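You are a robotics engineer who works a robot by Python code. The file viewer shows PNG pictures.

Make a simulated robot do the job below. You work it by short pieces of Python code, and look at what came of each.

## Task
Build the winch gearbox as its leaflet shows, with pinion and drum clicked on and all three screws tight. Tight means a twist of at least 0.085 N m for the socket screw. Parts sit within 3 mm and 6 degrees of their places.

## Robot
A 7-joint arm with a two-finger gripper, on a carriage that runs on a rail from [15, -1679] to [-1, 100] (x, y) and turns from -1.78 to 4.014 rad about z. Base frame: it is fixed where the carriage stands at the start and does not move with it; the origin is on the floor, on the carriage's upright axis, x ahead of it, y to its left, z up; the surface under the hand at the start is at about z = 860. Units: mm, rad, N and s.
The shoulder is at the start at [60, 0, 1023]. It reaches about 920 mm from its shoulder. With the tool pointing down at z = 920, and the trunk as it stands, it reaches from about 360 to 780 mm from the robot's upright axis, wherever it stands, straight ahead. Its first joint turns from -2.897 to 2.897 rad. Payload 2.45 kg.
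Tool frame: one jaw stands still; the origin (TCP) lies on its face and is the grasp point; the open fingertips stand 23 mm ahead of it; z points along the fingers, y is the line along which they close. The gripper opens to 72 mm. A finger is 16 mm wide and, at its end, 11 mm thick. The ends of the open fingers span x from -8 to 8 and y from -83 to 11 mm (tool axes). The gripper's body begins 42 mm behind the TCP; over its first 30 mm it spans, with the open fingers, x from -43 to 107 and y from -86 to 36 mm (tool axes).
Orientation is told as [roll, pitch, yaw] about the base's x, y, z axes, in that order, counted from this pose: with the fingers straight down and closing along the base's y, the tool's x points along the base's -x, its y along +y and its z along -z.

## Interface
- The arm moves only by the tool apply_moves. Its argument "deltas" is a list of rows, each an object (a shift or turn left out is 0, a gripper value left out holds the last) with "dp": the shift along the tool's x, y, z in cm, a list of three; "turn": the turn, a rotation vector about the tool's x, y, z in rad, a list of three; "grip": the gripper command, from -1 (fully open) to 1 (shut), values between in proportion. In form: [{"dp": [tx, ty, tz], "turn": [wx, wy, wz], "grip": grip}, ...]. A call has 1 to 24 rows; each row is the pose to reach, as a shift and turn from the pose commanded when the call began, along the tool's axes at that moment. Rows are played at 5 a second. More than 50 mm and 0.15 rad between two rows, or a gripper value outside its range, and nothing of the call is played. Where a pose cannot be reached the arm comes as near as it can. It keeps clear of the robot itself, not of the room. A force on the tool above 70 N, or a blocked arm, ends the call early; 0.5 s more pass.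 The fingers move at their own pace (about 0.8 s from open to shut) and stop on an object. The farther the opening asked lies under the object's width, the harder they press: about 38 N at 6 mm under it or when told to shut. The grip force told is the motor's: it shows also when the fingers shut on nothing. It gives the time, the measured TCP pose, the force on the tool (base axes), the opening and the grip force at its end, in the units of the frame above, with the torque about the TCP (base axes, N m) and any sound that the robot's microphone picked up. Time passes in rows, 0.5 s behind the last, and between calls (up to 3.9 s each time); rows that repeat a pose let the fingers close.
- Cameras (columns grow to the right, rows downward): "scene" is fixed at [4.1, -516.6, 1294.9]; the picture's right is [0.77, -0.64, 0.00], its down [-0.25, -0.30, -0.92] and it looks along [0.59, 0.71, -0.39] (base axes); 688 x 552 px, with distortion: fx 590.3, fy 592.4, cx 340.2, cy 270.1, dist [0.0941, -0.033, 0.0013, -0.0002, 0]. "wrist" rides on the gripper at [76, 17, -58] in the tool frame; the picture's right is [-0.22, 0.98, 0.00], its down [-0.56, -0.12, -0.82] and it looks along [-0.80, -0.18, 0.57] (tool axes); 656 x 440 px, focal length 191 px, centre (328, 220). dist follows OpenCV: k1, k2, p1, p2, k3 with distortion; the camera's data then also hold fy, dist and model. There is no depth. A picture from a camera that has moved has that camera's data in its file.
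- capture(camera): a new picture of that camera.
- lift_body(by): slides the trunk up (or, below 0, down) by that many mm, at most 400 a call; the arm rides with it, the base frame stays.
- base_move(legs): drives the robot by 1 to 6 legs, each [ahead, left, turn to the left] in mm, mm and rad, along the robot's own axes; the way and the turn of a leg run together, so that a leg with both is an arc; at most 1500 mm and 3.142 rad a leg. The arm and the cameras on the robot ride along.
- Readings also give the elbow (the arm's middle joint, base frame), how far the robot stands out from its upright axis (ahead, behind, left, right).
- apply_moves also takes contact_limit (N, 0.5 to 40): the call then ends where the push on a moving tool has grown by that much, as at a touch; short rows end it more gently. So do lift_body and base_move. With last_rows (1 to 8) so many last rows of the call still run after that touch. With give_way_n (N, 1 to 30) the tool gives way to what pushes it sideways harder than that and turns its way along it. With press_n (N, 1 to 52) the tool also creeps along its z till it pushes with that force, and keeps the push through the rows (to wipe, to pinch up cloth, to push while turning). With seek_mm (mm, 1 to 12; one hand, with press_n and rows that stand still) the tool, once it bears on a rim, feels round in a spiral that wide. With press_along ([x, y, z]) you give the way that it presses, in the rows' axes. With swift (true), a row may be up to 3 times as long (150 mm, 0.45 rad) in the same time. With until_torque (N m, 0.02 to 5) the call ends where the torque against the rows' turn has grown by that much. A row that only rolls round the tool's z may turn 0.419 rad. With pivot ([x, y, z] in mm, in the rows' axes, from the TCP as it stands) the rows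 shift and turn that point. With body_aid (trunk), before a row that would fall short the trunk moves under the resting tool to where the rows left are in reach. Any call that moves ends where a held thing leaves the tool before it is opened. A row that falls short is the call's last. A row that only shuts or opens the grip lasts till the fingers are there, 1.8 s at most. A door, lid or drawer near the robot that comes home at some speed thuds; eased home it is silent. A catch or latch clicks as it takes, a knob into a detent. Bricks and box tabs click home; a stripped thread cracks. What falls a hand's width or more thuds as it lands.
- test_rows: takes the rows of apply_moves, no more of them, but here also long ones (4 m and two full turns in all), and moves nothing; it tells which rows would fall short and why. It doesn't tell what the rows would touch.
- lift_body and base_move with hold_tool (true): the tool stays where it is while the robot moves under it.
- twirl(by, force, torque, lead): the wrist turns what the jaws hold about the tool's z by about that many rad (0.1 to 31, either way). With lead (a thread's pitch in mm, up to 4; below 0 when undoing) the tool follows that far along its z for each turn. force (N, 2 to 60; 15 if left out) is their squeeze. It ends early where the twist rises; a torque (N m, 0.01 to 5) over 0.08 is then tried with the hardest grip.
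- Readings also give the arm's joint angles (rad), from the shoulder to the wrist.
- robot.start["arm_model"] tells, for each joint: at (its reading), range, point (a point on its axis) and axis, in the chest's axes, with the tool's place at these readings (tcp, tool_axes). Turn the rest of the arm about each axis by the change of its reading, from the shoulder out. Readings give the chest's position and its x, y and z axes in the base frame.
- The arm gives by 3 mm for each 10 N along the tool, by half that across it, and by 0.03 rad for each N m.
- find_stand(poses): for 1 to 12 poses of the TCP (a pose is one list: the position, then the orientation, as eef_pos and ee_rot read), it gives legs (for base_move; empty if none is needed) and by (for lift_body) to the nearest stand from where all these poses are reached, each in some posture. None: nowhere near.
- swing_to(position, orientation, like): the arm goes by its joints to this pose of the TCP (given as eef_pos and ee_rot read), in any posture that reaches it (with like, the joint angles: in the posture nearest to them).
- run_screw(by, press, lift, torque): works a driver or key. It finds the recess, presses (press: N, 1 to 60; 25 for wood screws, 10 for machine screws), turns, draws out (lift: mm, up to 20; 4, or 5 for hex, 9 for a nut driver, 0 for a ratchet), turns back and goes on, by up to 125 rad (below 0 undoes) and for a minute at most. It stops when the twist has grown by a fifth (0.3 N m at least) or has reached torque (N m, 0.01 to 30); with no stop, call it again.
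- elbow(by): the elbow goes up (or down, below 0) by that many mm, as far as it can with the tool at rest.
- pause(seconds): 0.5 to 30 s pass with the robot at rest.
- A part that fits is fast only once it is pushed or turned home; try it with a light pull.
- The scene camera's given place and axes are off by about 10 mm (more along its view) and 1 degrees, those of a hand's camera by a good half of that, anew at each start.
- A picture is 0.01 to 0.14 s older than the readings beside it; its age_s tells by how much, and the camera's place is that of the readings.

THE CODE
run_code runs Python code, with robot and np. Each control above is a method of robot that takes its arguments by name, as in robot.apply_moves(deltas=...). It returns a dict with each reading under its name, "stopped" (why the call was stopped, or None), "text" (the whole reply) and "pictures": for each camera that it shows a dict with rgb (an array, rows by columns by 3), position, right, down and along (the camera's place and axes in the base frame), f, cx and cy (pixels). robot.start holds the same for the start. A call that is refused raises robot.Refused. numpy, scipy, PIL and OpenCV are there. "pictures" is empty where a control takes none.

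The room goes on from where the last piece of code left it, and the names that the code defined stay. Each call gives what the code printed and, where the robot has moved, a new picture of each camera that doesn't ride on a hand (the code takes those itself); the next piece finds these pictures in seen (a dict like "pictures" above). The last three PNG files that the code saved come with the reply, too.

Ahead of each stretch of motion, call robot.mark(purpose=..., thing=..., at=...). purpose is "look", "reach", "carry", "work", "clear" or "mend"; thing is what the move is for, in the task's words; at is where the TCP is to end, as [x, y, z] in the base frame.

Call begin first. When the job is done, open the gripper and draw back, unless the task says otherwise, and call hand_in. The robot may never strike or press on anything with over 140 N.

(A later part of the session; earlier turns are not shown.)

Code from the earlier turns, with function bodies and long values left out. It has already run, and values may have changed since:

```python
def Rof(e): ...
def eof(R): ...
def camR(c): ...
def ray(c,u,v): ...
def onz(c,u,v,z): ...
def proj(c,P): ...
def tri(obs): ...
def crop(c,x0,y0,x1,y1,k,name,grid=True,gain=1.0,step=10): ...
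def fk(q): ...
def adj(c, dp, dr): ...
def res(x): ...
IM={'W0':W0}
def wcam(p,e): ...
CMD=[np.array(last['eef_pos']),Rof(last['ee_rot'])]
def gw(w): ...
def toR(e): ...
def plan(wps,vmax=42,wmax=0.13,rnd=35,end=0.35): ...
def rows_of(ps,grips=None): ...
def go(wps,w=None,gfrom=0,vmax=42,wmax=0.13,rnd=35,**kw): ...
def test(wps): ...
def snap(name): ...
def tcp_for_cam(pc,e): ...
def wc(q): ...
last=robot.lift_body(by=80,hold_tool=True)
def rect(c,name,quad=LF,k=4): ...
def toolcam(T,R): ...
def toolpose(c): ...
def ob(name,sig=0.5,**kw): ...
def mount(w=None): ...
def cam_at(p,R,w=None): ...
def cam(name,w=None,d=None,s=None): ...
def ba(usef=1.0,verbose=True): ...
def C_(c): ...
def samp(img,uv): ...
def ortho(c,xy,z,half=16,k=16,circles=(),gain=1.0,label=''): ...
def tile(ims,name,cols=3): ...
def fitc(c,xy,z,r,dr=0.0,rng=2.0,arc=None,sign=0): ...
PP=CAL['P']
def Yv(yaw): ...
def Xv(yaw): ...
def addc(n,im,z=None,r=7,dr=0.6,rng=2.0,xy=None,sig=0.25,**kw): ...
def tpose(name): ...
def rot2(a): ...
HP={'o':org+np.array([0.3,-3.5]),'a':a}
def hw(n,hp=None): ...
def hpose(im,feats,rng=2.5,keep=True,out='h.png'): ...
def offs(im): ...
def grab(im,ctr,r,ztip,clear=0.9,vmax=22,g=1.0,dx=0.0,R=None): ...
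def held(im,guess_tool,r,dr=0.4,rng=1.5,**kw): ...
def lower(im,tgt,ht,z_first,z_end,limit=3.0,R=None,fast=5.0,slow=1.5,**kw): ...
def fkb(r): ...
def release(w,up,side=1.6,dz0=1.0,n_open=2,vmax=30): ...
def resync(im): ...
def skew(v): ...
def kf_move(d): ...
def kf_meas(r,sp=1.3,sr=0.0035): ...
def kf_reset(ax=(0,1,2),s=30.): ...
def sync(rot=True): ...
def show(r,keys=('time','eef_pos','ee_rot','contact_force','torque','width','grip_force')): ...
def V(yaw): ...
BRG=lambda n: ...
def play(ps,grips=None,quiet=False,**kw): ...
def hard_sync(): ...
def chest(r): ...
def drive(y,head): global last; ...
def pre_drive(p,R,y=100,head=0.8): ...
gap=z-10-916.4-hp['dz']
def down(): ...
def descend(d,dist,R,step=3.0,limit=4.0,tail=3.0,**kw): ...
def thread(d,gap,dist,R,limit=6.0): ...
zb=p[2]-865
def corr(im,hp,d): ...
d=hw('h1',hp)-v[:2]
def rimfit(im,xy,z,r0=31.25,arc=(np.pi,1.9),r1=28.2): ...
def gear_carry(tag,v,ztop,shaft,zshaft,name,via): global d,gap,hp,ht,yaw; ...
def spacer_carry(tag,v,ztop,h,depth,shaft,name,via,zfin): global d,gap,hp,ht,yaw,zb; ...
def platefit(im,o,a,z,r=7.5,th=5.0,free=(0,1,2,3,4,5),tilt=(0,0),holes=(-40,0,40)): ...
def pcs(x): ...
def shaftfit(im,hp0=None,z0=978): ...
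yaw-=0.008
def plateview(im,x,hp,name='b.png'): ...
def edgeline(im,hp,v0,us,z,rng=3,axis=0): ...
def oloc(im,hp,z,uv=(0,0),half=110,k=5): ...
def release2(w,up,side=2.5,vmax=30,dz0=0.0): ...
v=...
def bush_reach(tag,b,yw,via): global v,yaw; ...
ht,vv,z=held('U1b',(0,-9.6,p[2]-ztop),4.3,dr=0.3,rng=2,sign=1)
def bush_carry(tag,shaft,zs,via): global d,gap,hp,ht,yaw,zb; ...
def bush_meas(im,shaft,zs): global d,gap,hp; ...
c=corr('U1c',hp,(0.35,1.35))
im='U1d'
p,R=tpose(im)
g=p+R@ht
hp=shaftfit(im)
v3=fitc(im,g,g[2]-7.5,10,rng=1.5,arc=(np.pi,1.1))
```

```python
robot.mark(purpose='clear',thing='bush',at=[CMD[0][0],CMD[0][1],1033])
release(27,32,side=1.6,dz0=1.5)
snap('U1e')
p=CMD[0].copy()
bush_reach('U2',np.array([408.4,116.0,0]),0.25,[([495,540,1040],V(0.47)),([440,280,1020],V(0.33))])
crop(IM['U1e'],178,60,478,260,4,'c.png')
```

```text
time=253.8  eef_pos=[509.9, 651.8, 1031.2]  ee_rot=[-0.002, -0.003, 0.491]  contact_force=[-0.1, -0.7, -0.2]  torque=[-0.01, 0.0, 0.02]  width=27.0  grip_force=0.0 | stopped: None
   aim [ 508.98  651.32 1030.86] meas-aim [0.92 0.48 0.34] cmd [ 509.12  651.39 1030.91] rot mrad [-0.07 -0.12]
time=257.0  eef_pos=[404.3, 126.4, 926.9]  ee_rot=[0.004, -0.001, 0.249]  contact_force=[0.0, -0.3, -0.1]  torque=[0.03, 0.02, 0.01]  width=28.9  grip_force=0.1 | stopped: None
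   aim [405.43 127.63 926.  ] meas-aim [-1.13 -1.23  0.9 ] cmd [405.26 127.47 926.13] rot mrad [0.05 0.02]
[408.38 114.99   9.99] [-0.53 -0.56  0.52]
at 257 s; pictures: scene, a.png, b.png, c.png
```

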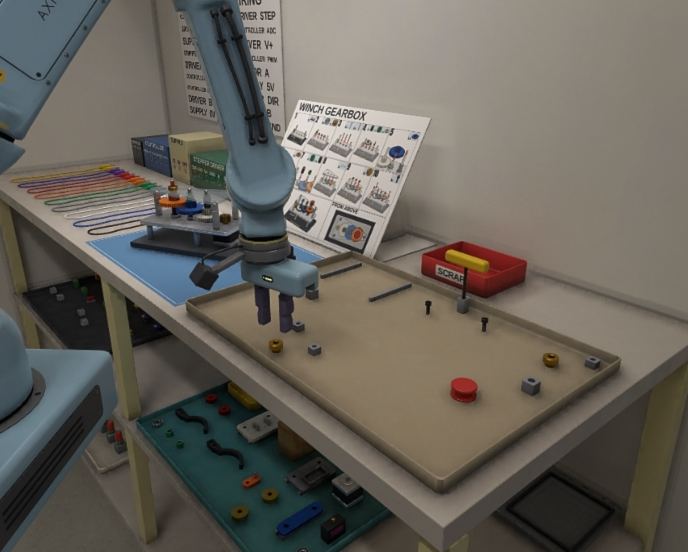

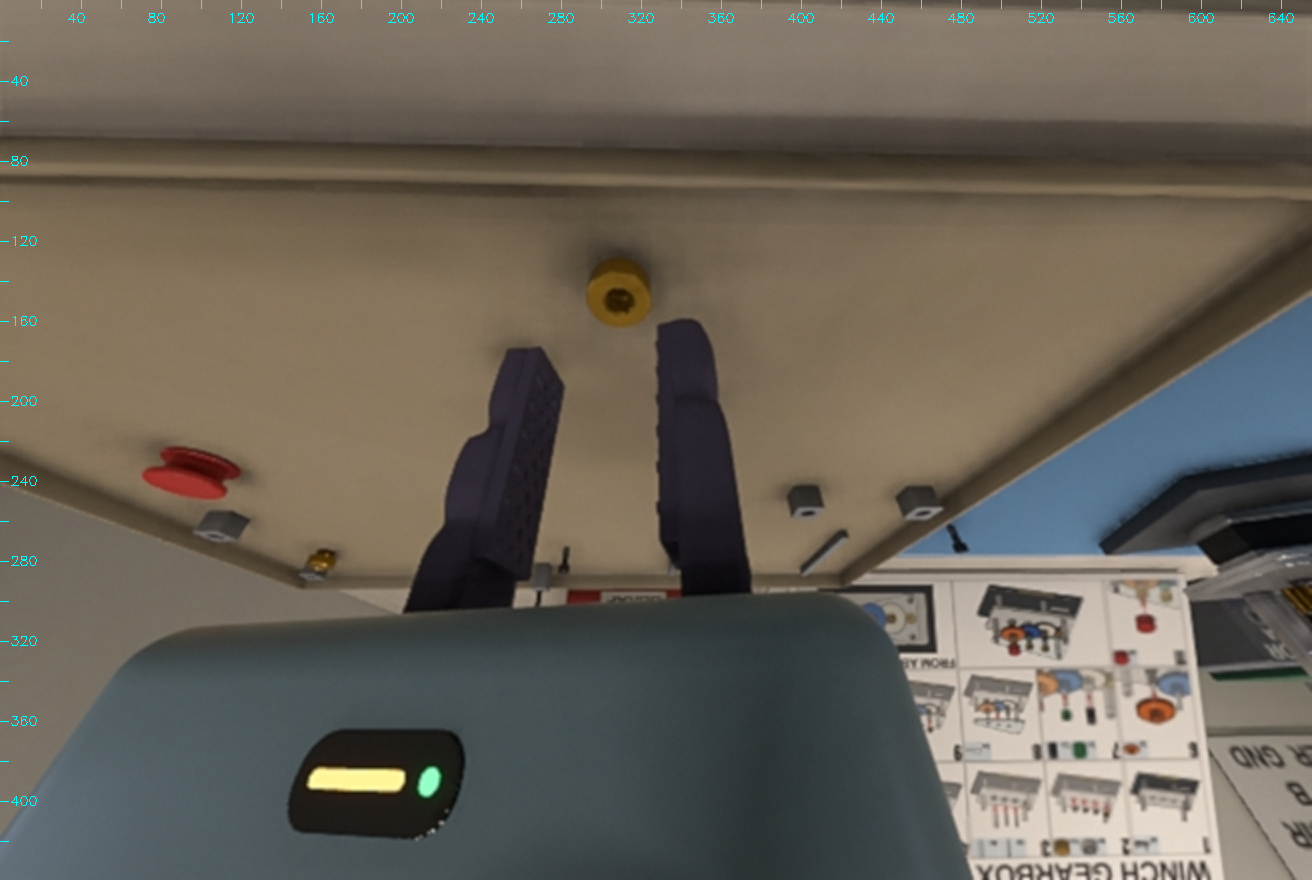

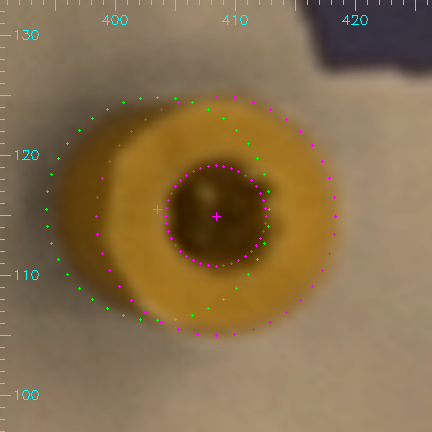

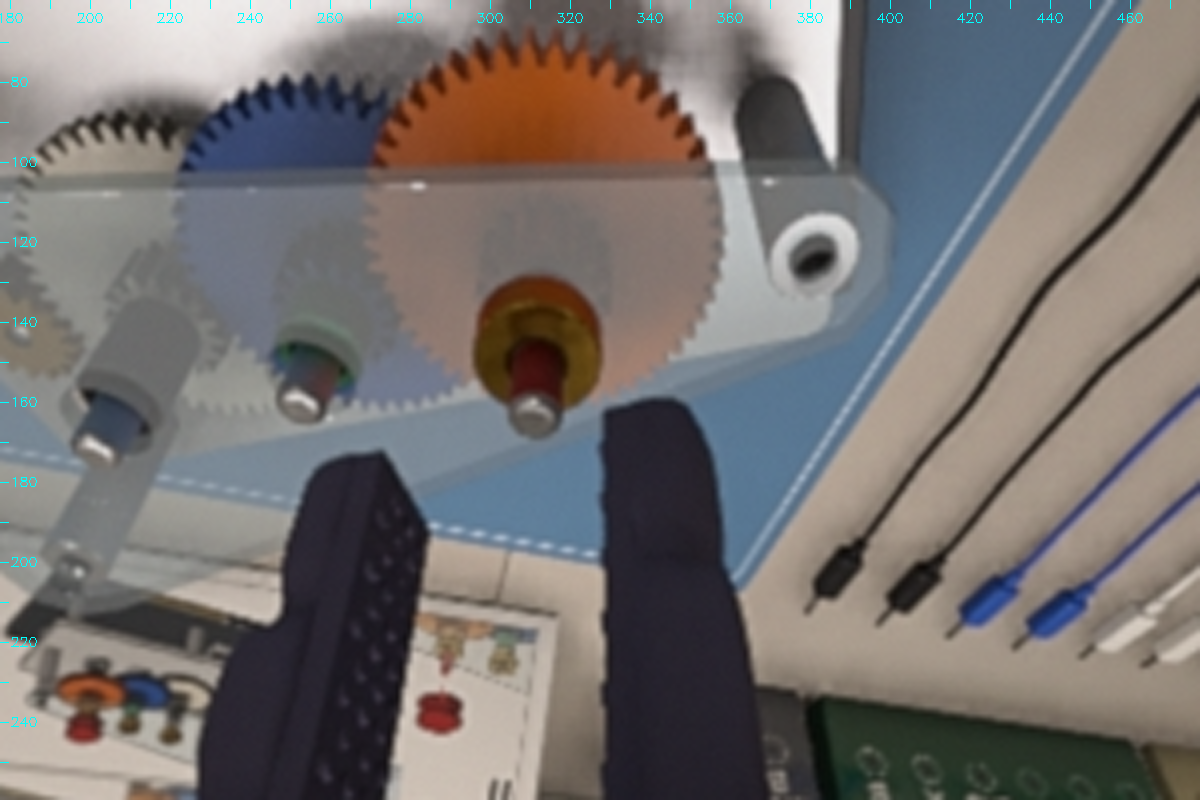

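```python
def bush_grab(tag):
    global ht
    grab(tag+'a',v,10,872.6,clear=1.2,R=V(yaw))
    assert 17.5<last['width']<20.5
    snap(tag+'b'); p,R=tpose(tag+'b')
    ht,vv,z=held(tag+'b',(0,-9.2,p[2]-878.2),4.3,dr=0.3,rng=2,sign=1)
bush_grab('U2')
bush_carry('U2','h2',982,(490,420))
bush_meas('U2c','h2',982)
```

```text
time=259.1  eef_pos=[405.9, 125.5, 893.8]  ee_rot=[0.004, -0.001, 0.249]  contact_force=[-0.2, 0.3, 0.2]  torque=[-0.01, 0.02, 0.03]  width=18.6  grip_force=37.8 | stopped: None
   > mean force: [-0.03, -0.43, -0.09]
   aim [406.38 125.47 895.08] meas-aim [-0.48  0.03 -1.28] cmd [406.31 125.49 894.85] rot mrad [ 0.16 -0.06]
held U2b tool [ 0.53 -8.54 15.56] r 4.33
time=262.6  eef_pos=[530.1, 616.3, 1016.2]  ee_rot=[0.0, -0.004, 0.496]  contact_force=[0.0, 0.1, -0.9]  torque=[0.0, 0.0, -0.02]  width=18.6  grip_force=38.0 | stopped: None
   aim [ 530.32  614.82 1016.16] meas-aim [-0.22  1.48  0.04] cmd [ 530.27  615.   1016.18] rot mrad [-0.02 -0.12]
tool [ 0.59 -8.99 15.56] [534.07 608.06   4.41]
tool [ 0.91 -8.77 15.56] [533.68 608.11  10.  ]
tool [ 0.05 -9.27 23.07] [534.7  608.09  10.  ]
shafts [533.73 606.8 ] a 2.0674
plate [533.99 606.62] a 2.0617 z 974.29 r 7.35 th 5.00
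d [-0.33 -1.26] gap 5.203956281944784 offs [-0.03  1.23  0.19]
at 263 s; pictures: scene, a.png, b.png
```

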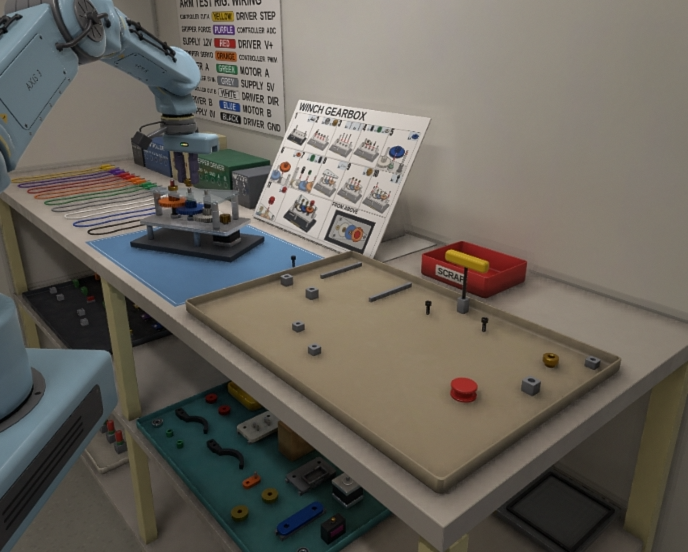

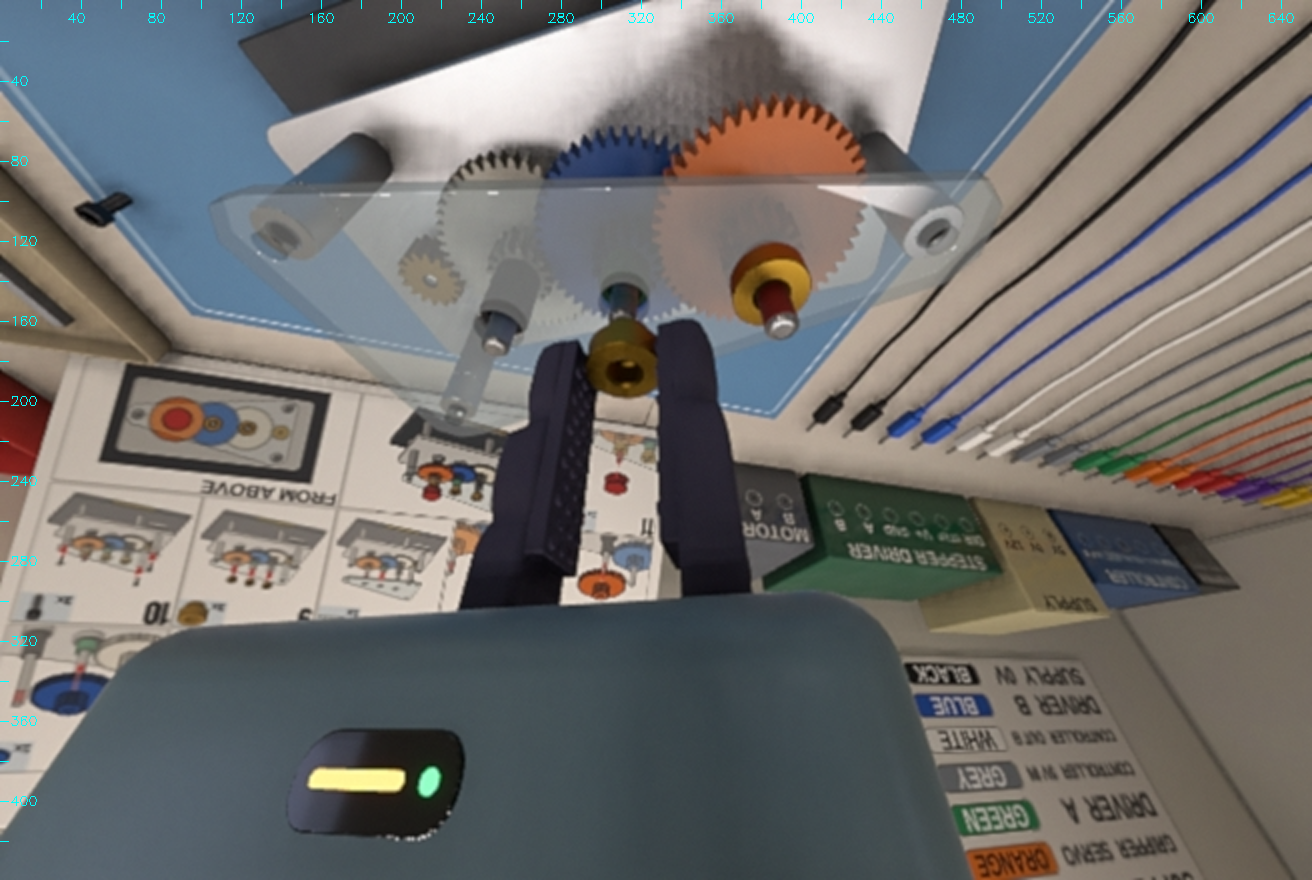

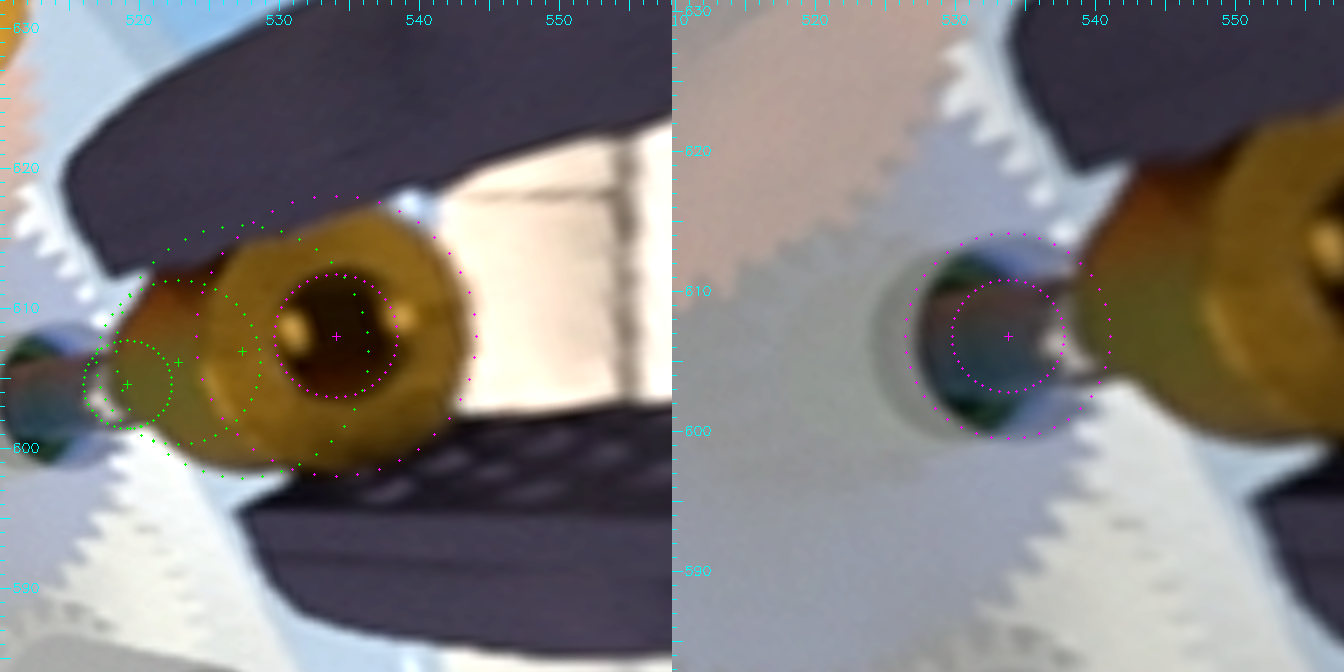

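```python
hp={'o':np.array([533.85,606.7]),'a':2.065}
c=corr('U2c',hp,(-0.3,-1.4))
thread(c,4.8,20.8,V(yaw),limit=6)
snap('U2d'); p,R=tpose('U2d'); print('bush top',(p+R@ht)[2])
crop(IM['U2d'],178,60,478,260,4,'a.png',gain=1.2)
```

```text
true off [0.02 1.58] corr [-0.29 -0.3 ]
time=264.4  eef_pos=[530.7, 614.9, 998.0]  ee_rot=[-0.004, -0.005, 0.496]  contact_force=[-0.7, 0.2, 4.0]  torque=[-0.06, 0.01, -0.03]  width=18.6  grip_force=37.7 | stopped: None
   aim [529.98 614.7  995.38] meas-aim [0.72 0.2  2.62] cmd [529.99 614.71 995.44] rot mrad [-0.04 -0.08]
bush top 982.1368315950004
at 264 s; pictures: scene, a.png
```

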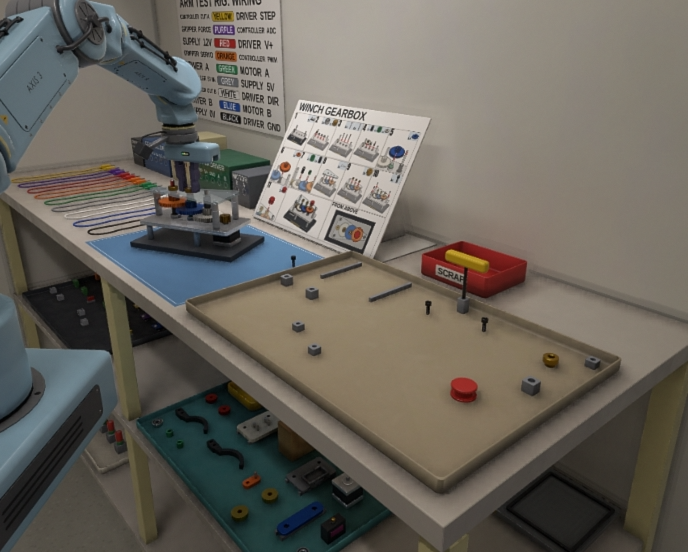

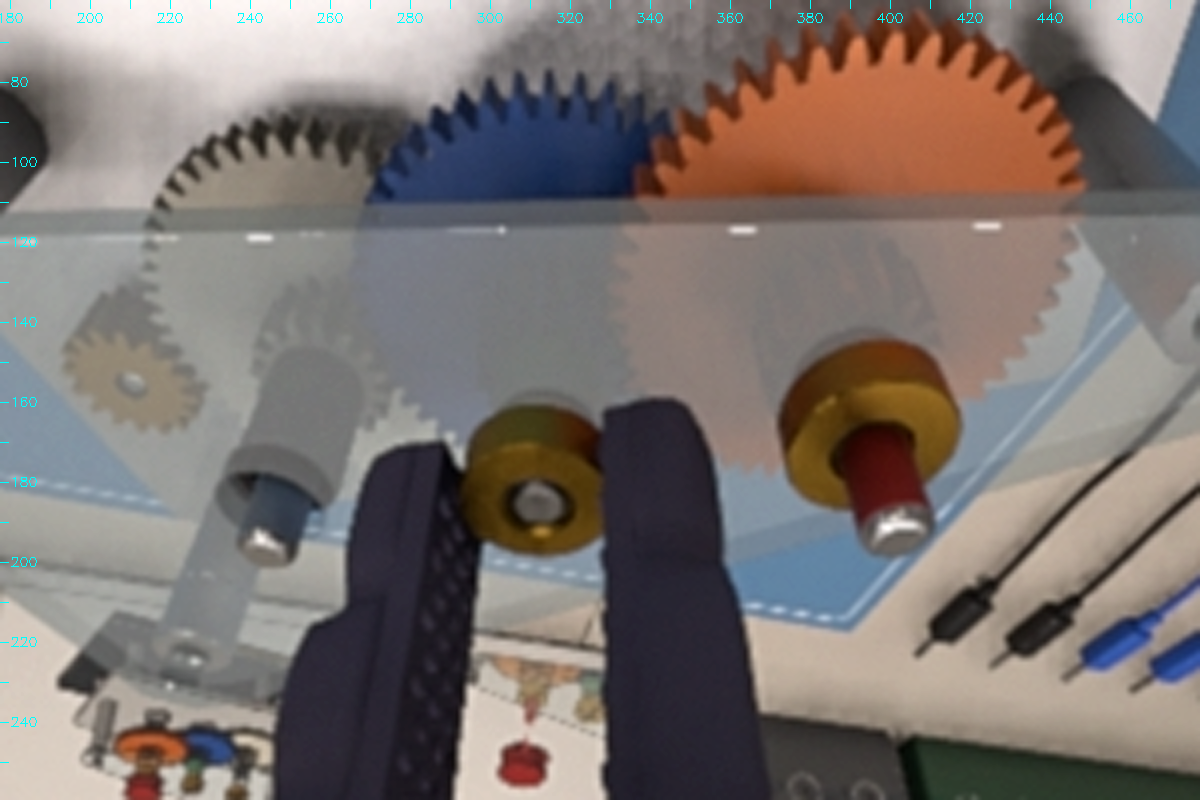

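```python
robot.mark(purpose='clear',thing='bush',at=[CMD[0][0],CMD[0][1],1022])
release(27,24,side=1.6,dz0=1.5)
snap('U2e')
def bush_reach2(tag,b,yw,via):
    global yaw,v
    yaw=yw; T=b+Yv(yaw)*12; T[2]=926
    robot.mark(purpose='reach',thing='bush',at=[T[0],T[1],896])
    go(via+[([T[0]-2,T[1]+8,975],V(yaw)),(T,V(yaw))],w=29,gfrom=0.15,vmax=47,wmax=0.14)
    c=snap(tag+'a'); crop(c,0,0,656,440,2,'a.png',step=20)
    v=fitc(tag+'a',b,878.2,9.8,dr=0.3,rng=3.5,arc=(0,2.0)); print(v,offs(tag+'a'))
    tile([ortho(tag+'a',v,878.2,18,12,[v,(*v[:2],4.2),(*v,870.7)],gain=1.4)],'b.png')
bush_reach2('U3',np.array([670.1,-150.7,0]),0.1,[([540,560,1034],V(0.48)),([635,0,1020],V(0.16))])
crop(IM['U2e'],178,60,478,260,4,'c.png')
```

```text
time=265.5  eef_pos=[529.4, 615.3, 1021.5]  ee_rot=[0.004, -0.002, 0.495]  contact_force=[0.0, 0.7, 0.2]  torque=[0.0, -0.02, -0.02]  width=26.4  grip_force=0.1 | stopped: None
   aim [ 529.23  616.11 1020.94] meas-aim [ 0.17 -0.81  0.56] cmd [ 529.25  616.01 1021.04] rot mrad [ 0.09 -0.14]
time=269.7  eef_pos=[669.6, -138.6, 925.0]  ee_rot=[0.004, 0.0, 0.1]  contact_force=[0.8, -0.9, 0.3]  torque=[0.0, -0.02, 0.01]  width=28.3  grip_force=0.0 | stopped: None
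   aim [ 668.9  -138.76  926.  ] meas-aim [ 0.7   0.16 -1.  ] cmd [ 669.02 -138.72  925.76] rot mrad [0.2  0.03]
[ 670.18 -150.22    9.77] [ 0.73 -0.21 -0.1 ]
at 270 s; pictures: scene, a.png, b.png, c.png
```

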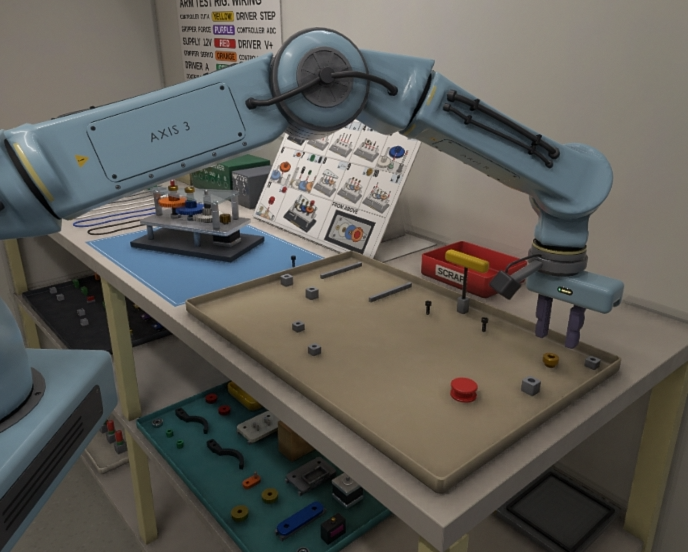

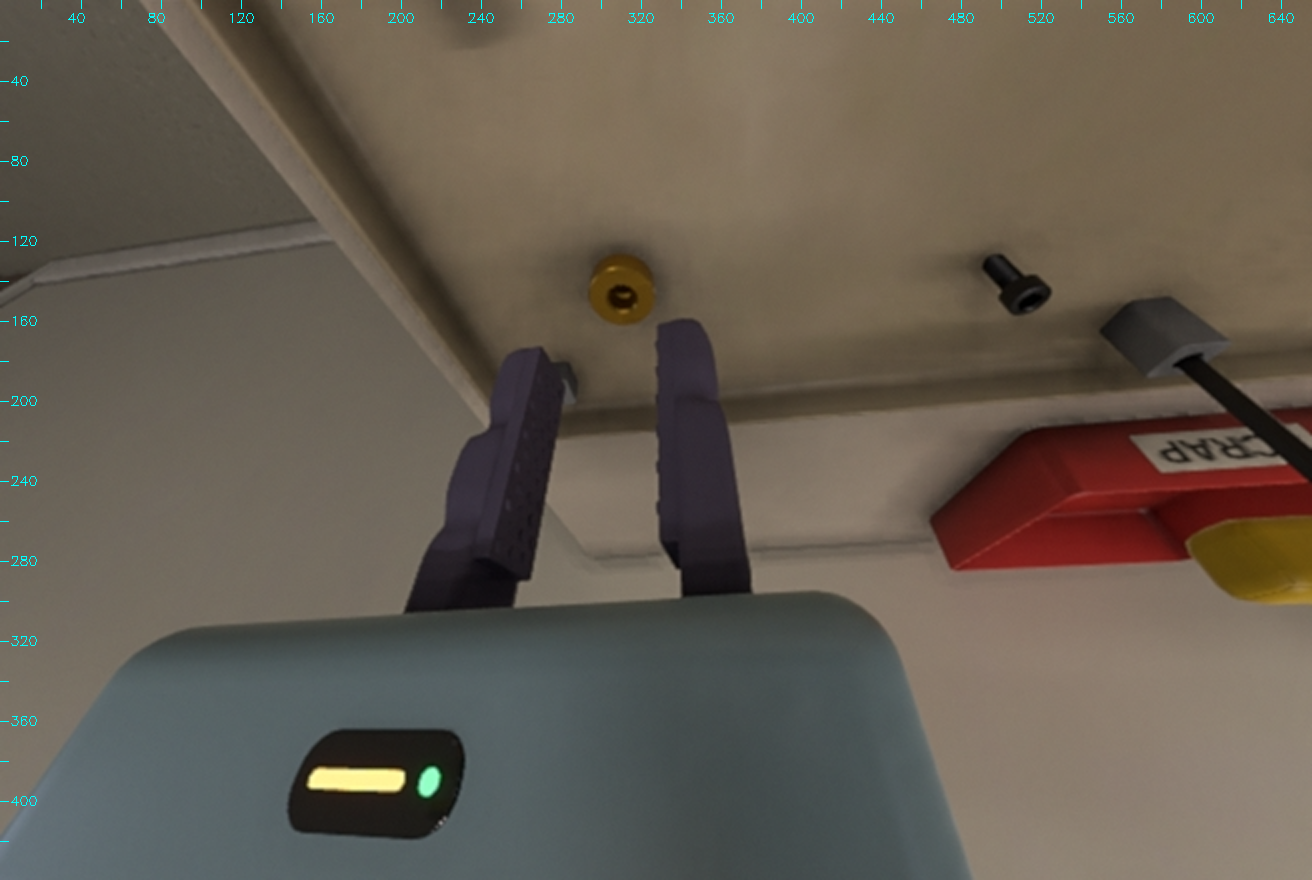

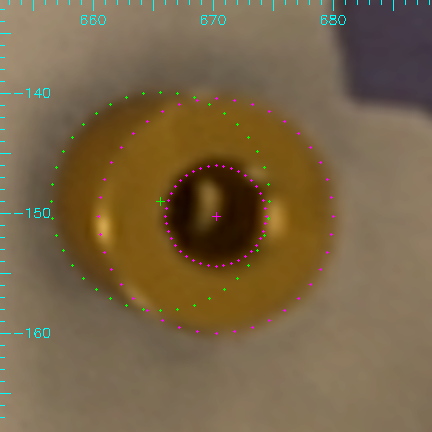

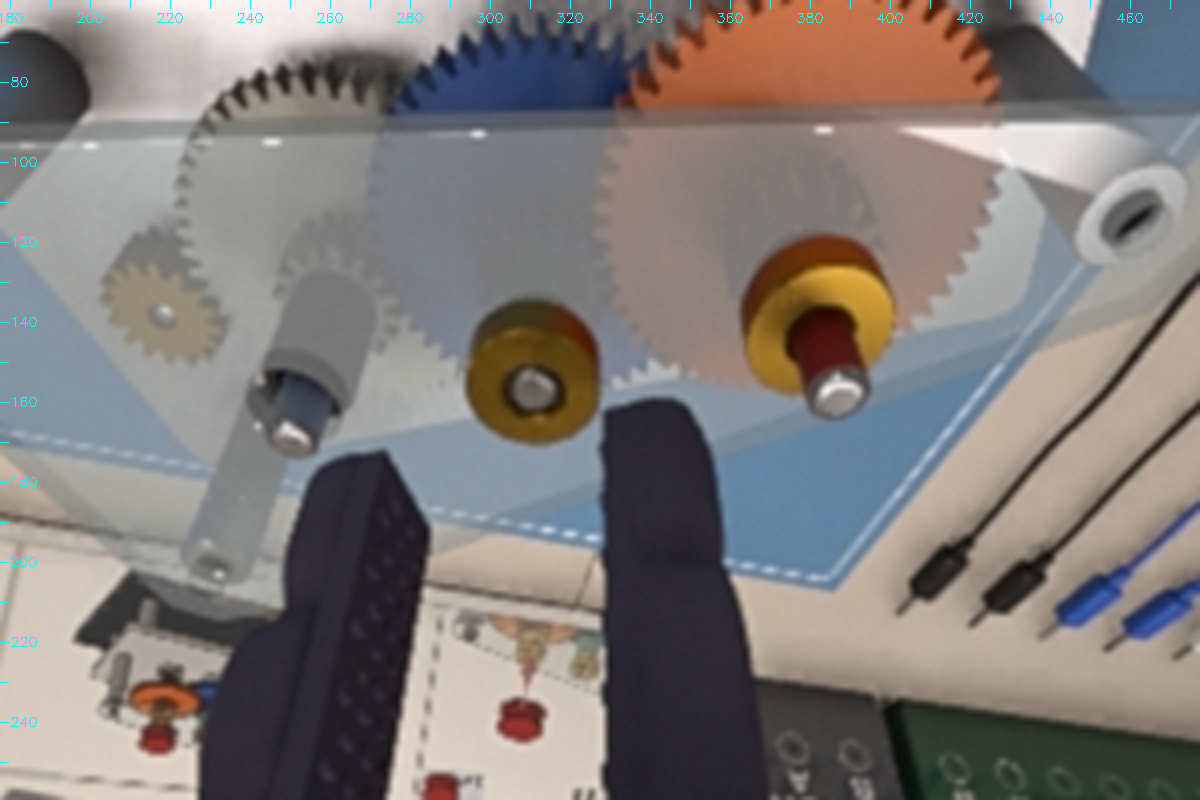

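```python
bush_grab('U3')
bush_carry('U3','h1',982,(625,60))
bush_meas('U3c','h1',982)
```

```text
time=271.7  eef_pos=[668.5, -140.7, 894.8]  ee_rot=[0.004, 0.0, 0.1]  contact_force=[-0.6, -0.2, 0.2]  torque=[-0.03, -0.01, 0.04]  width=18.4  grip_force=37.7 | stopped: None
   > mean force: [0.19, -0.15, -0.5]
   aim [ 668.42 -139.82  895.7 ] meas-aim [ 0.08 -0.88 -0.9 ] cmd [ 668.42 -139.92  895.51] rot mrad [0.16 0.02]
held U3b tool [ 0.42 -8.56 16.32] r 4.29
time=276.1  eef_pos=[549.1, 579.8, 1014.6]  ee_rot=[-0.001, 0.001, 0.489]  contact_force=[0.6, -0.2, 0.1]  torque=[0.02, 0.06, -0.02]  width=18.4  grip_force=38.1 | stopped: None
   aim [ 549.15  579.56 1016.92] meas-aim [-0.05  0.24 -2.32] cmd [ 549.17  579.59 1016.6 ] rot mrad [-0.12  0.07]
tool [ 0.38 -8.86 16.32] [553.   571.31   4.13]
tool [ 0.54 -8.93 16.32] [552.89 571.17  10.  ]
tool [-0.43 -9.33 23.81] [553.93 571.26  10.  ]
shafts [533.92 606.47] a 2.0628
plate [533.74 605.08] a 2.0695 z 974.60 r 7.35 th 5.00
d [-0.18 -0.09] gap 2.6511131036351117 offs [ 0.02 -0.27 -2.04]
at 276 s; pictures: scene, a.png, b.png
```

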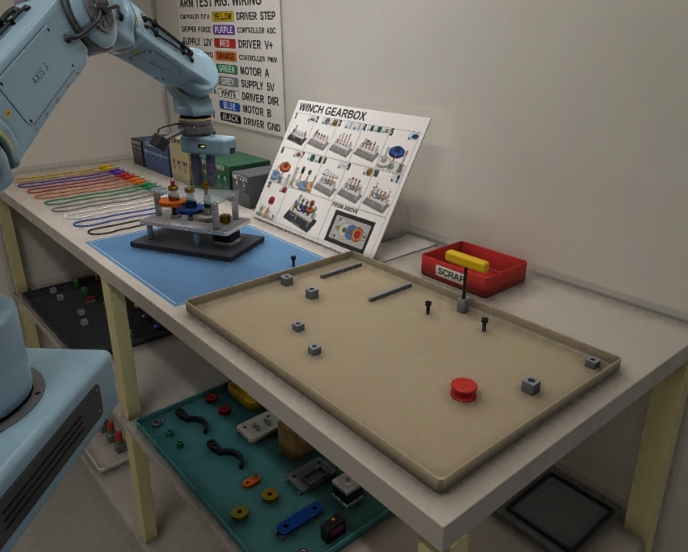

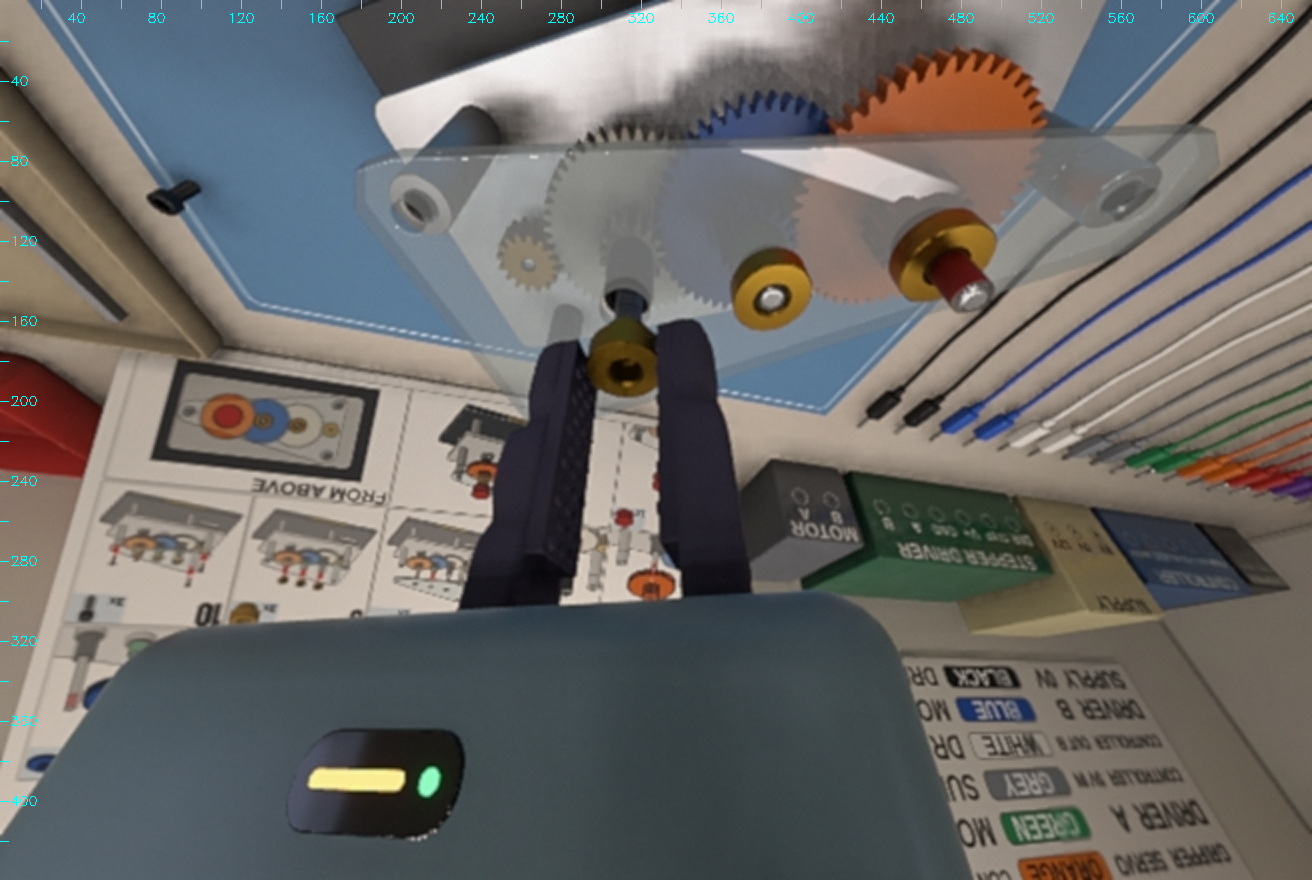

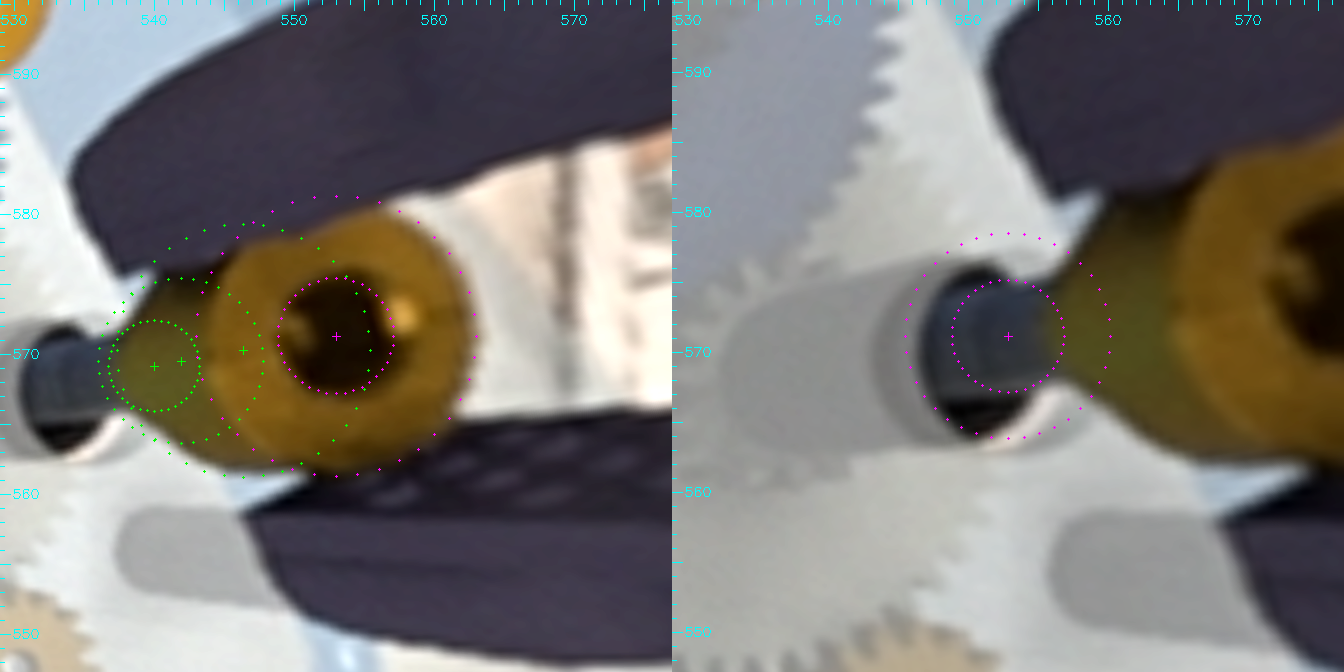

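```python
thread((-0.3,-0.25),3.5,20.3,V(yaw),limit=6)
snap('U3d'); p,R=tpose('U3d'); print('bush top',(p+R@ht)[2])
crop(IM['U3d'],178,60,478,260,4,'a.png',gain=1.2)
```

```text
time=277.9  eef_pos=[549.4, 579.6, 999.6]  ee_rot=[-0.001, -0.001, 0.489]  contact_force=[0.1, 0.6, 4.7]  torque=[0.01, -0.03, 0.02]  width=18.4  grip_force=38.1 | stopped: None
   aim [548.87 579.34 996.3 ] meas-aim [0.53 0.26 3.3 ] cmd [548.89 579.35 996.36] rot mrad [ 0.   -0.02]
bush top 983.2566566480288
at 278 s; pictures: scene, a.png
```

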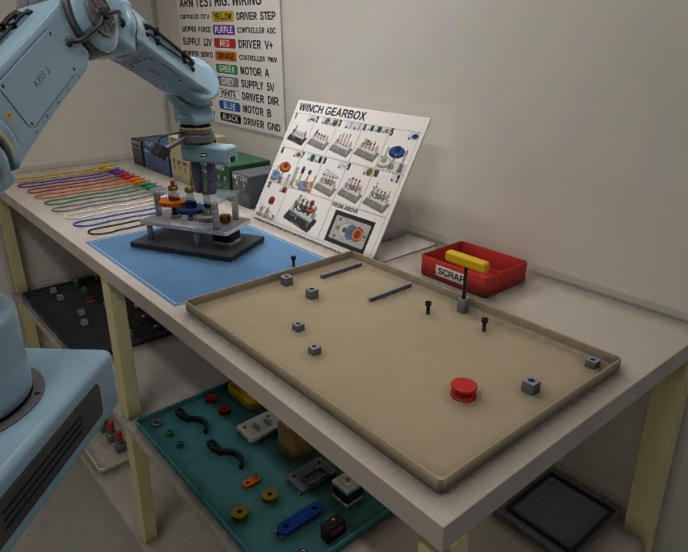

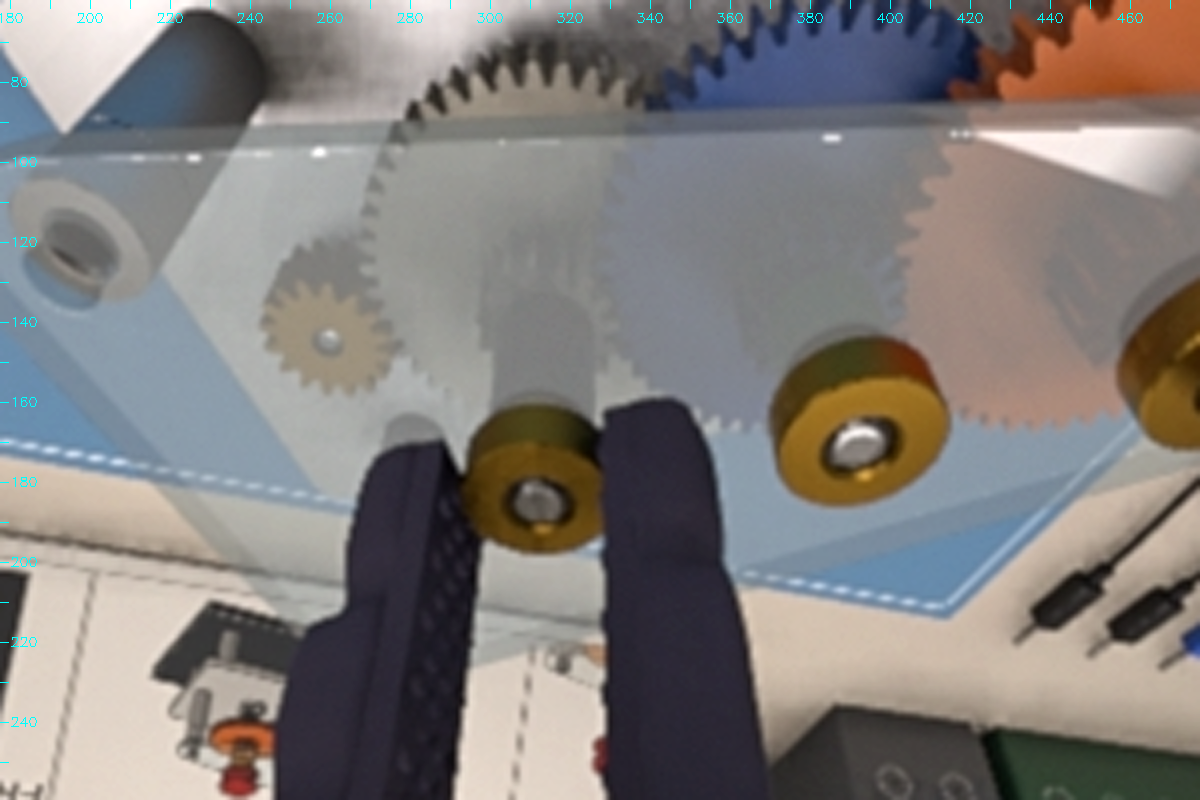

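```python
a=crop(IM['U3a'],480,115,540,170,12,None,gain=2.5)
b=crop(IM['U3c'],60,75,120,130,12,None,gain=2.0)
c=crop(IM['U3d'],170,90,230,145,12,None,gain=1.2)
d_=crop(IM['U1d'],365,125,425,180,12,None,gain=1.2)
tile([a,b,c,d_],'a.png',2)
crop(IM['U3a'],520,120,656,320,5,'b.png',gain=2)
print({k:np.round(v_,1) for k,v_ in PP.items() if k.startswith('sc') or 'key' in k or 'dr' in k})
print(list(IM.keys()))
```

```text
{'drum': array([ 525.8, -122.9,  879. ]), 'sc1': array([656.8,  55.6, 886.7]), 'sc2': array([678.7, -36.2, 886.7]), 'sc3': array([618.7, 367.9, 881.3])}
['W0', 'W1', 'LA', 'H1', 'H2', 'H3', 'H4', 'H5', 'H6', 'H7', 'B1a', 'B1b', 'B1c', 'B1d', 'B1e', 'B1f', 'B1g', 'B3a', 'B3b', 'B3c', 'B3d', 'B3e', 'Pa', 'Pb', 'Pc', 'Pd', 'Pe', 'Pf', 'Pg', 'F0', 'B2a', 'B2b', 'B2c', 'B2d', 'B2e', 'S1a', 'S1b', 'S1c', 'S1d', 'S1e', 'S2a', 'S2b', 'S2c', 'S2d', 'S2e', 'S3a', 'S3b', 'S3c', 'S3d', 'S3e', 'K1a', 'K1b', 'K1c', 'K1d', 'G1a', 'G1b', 'G1c', 'G1d', 'G1e', 'Wa', 'Wb', 'Wc', 'Wd', 'We', 'BLa', 'BLb', 'BLc', 'BLd', 'BLe', 'ORa', 'ORb', 'ORc', 'ORd', 'ORe', 'G2a', 'G2b', 'G2c', 'G2d', 'G2e', 'K2a', 'K2b', 'K2c', 'K2d', 'K2e', 'Ca', 'Cb', 'Cc', 'Cd', 'Ce', 'Cf', 'Cg', 'U1a', 'U1b', 'U1c', 'U1d', 'U1e', 'U2a', 'U2b', 'U2c', 'U2d', 'U2e', 'U3a', 'U3b', 'U3c', 'U3d']
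at 278 s; pictures: a.png, b.png
```

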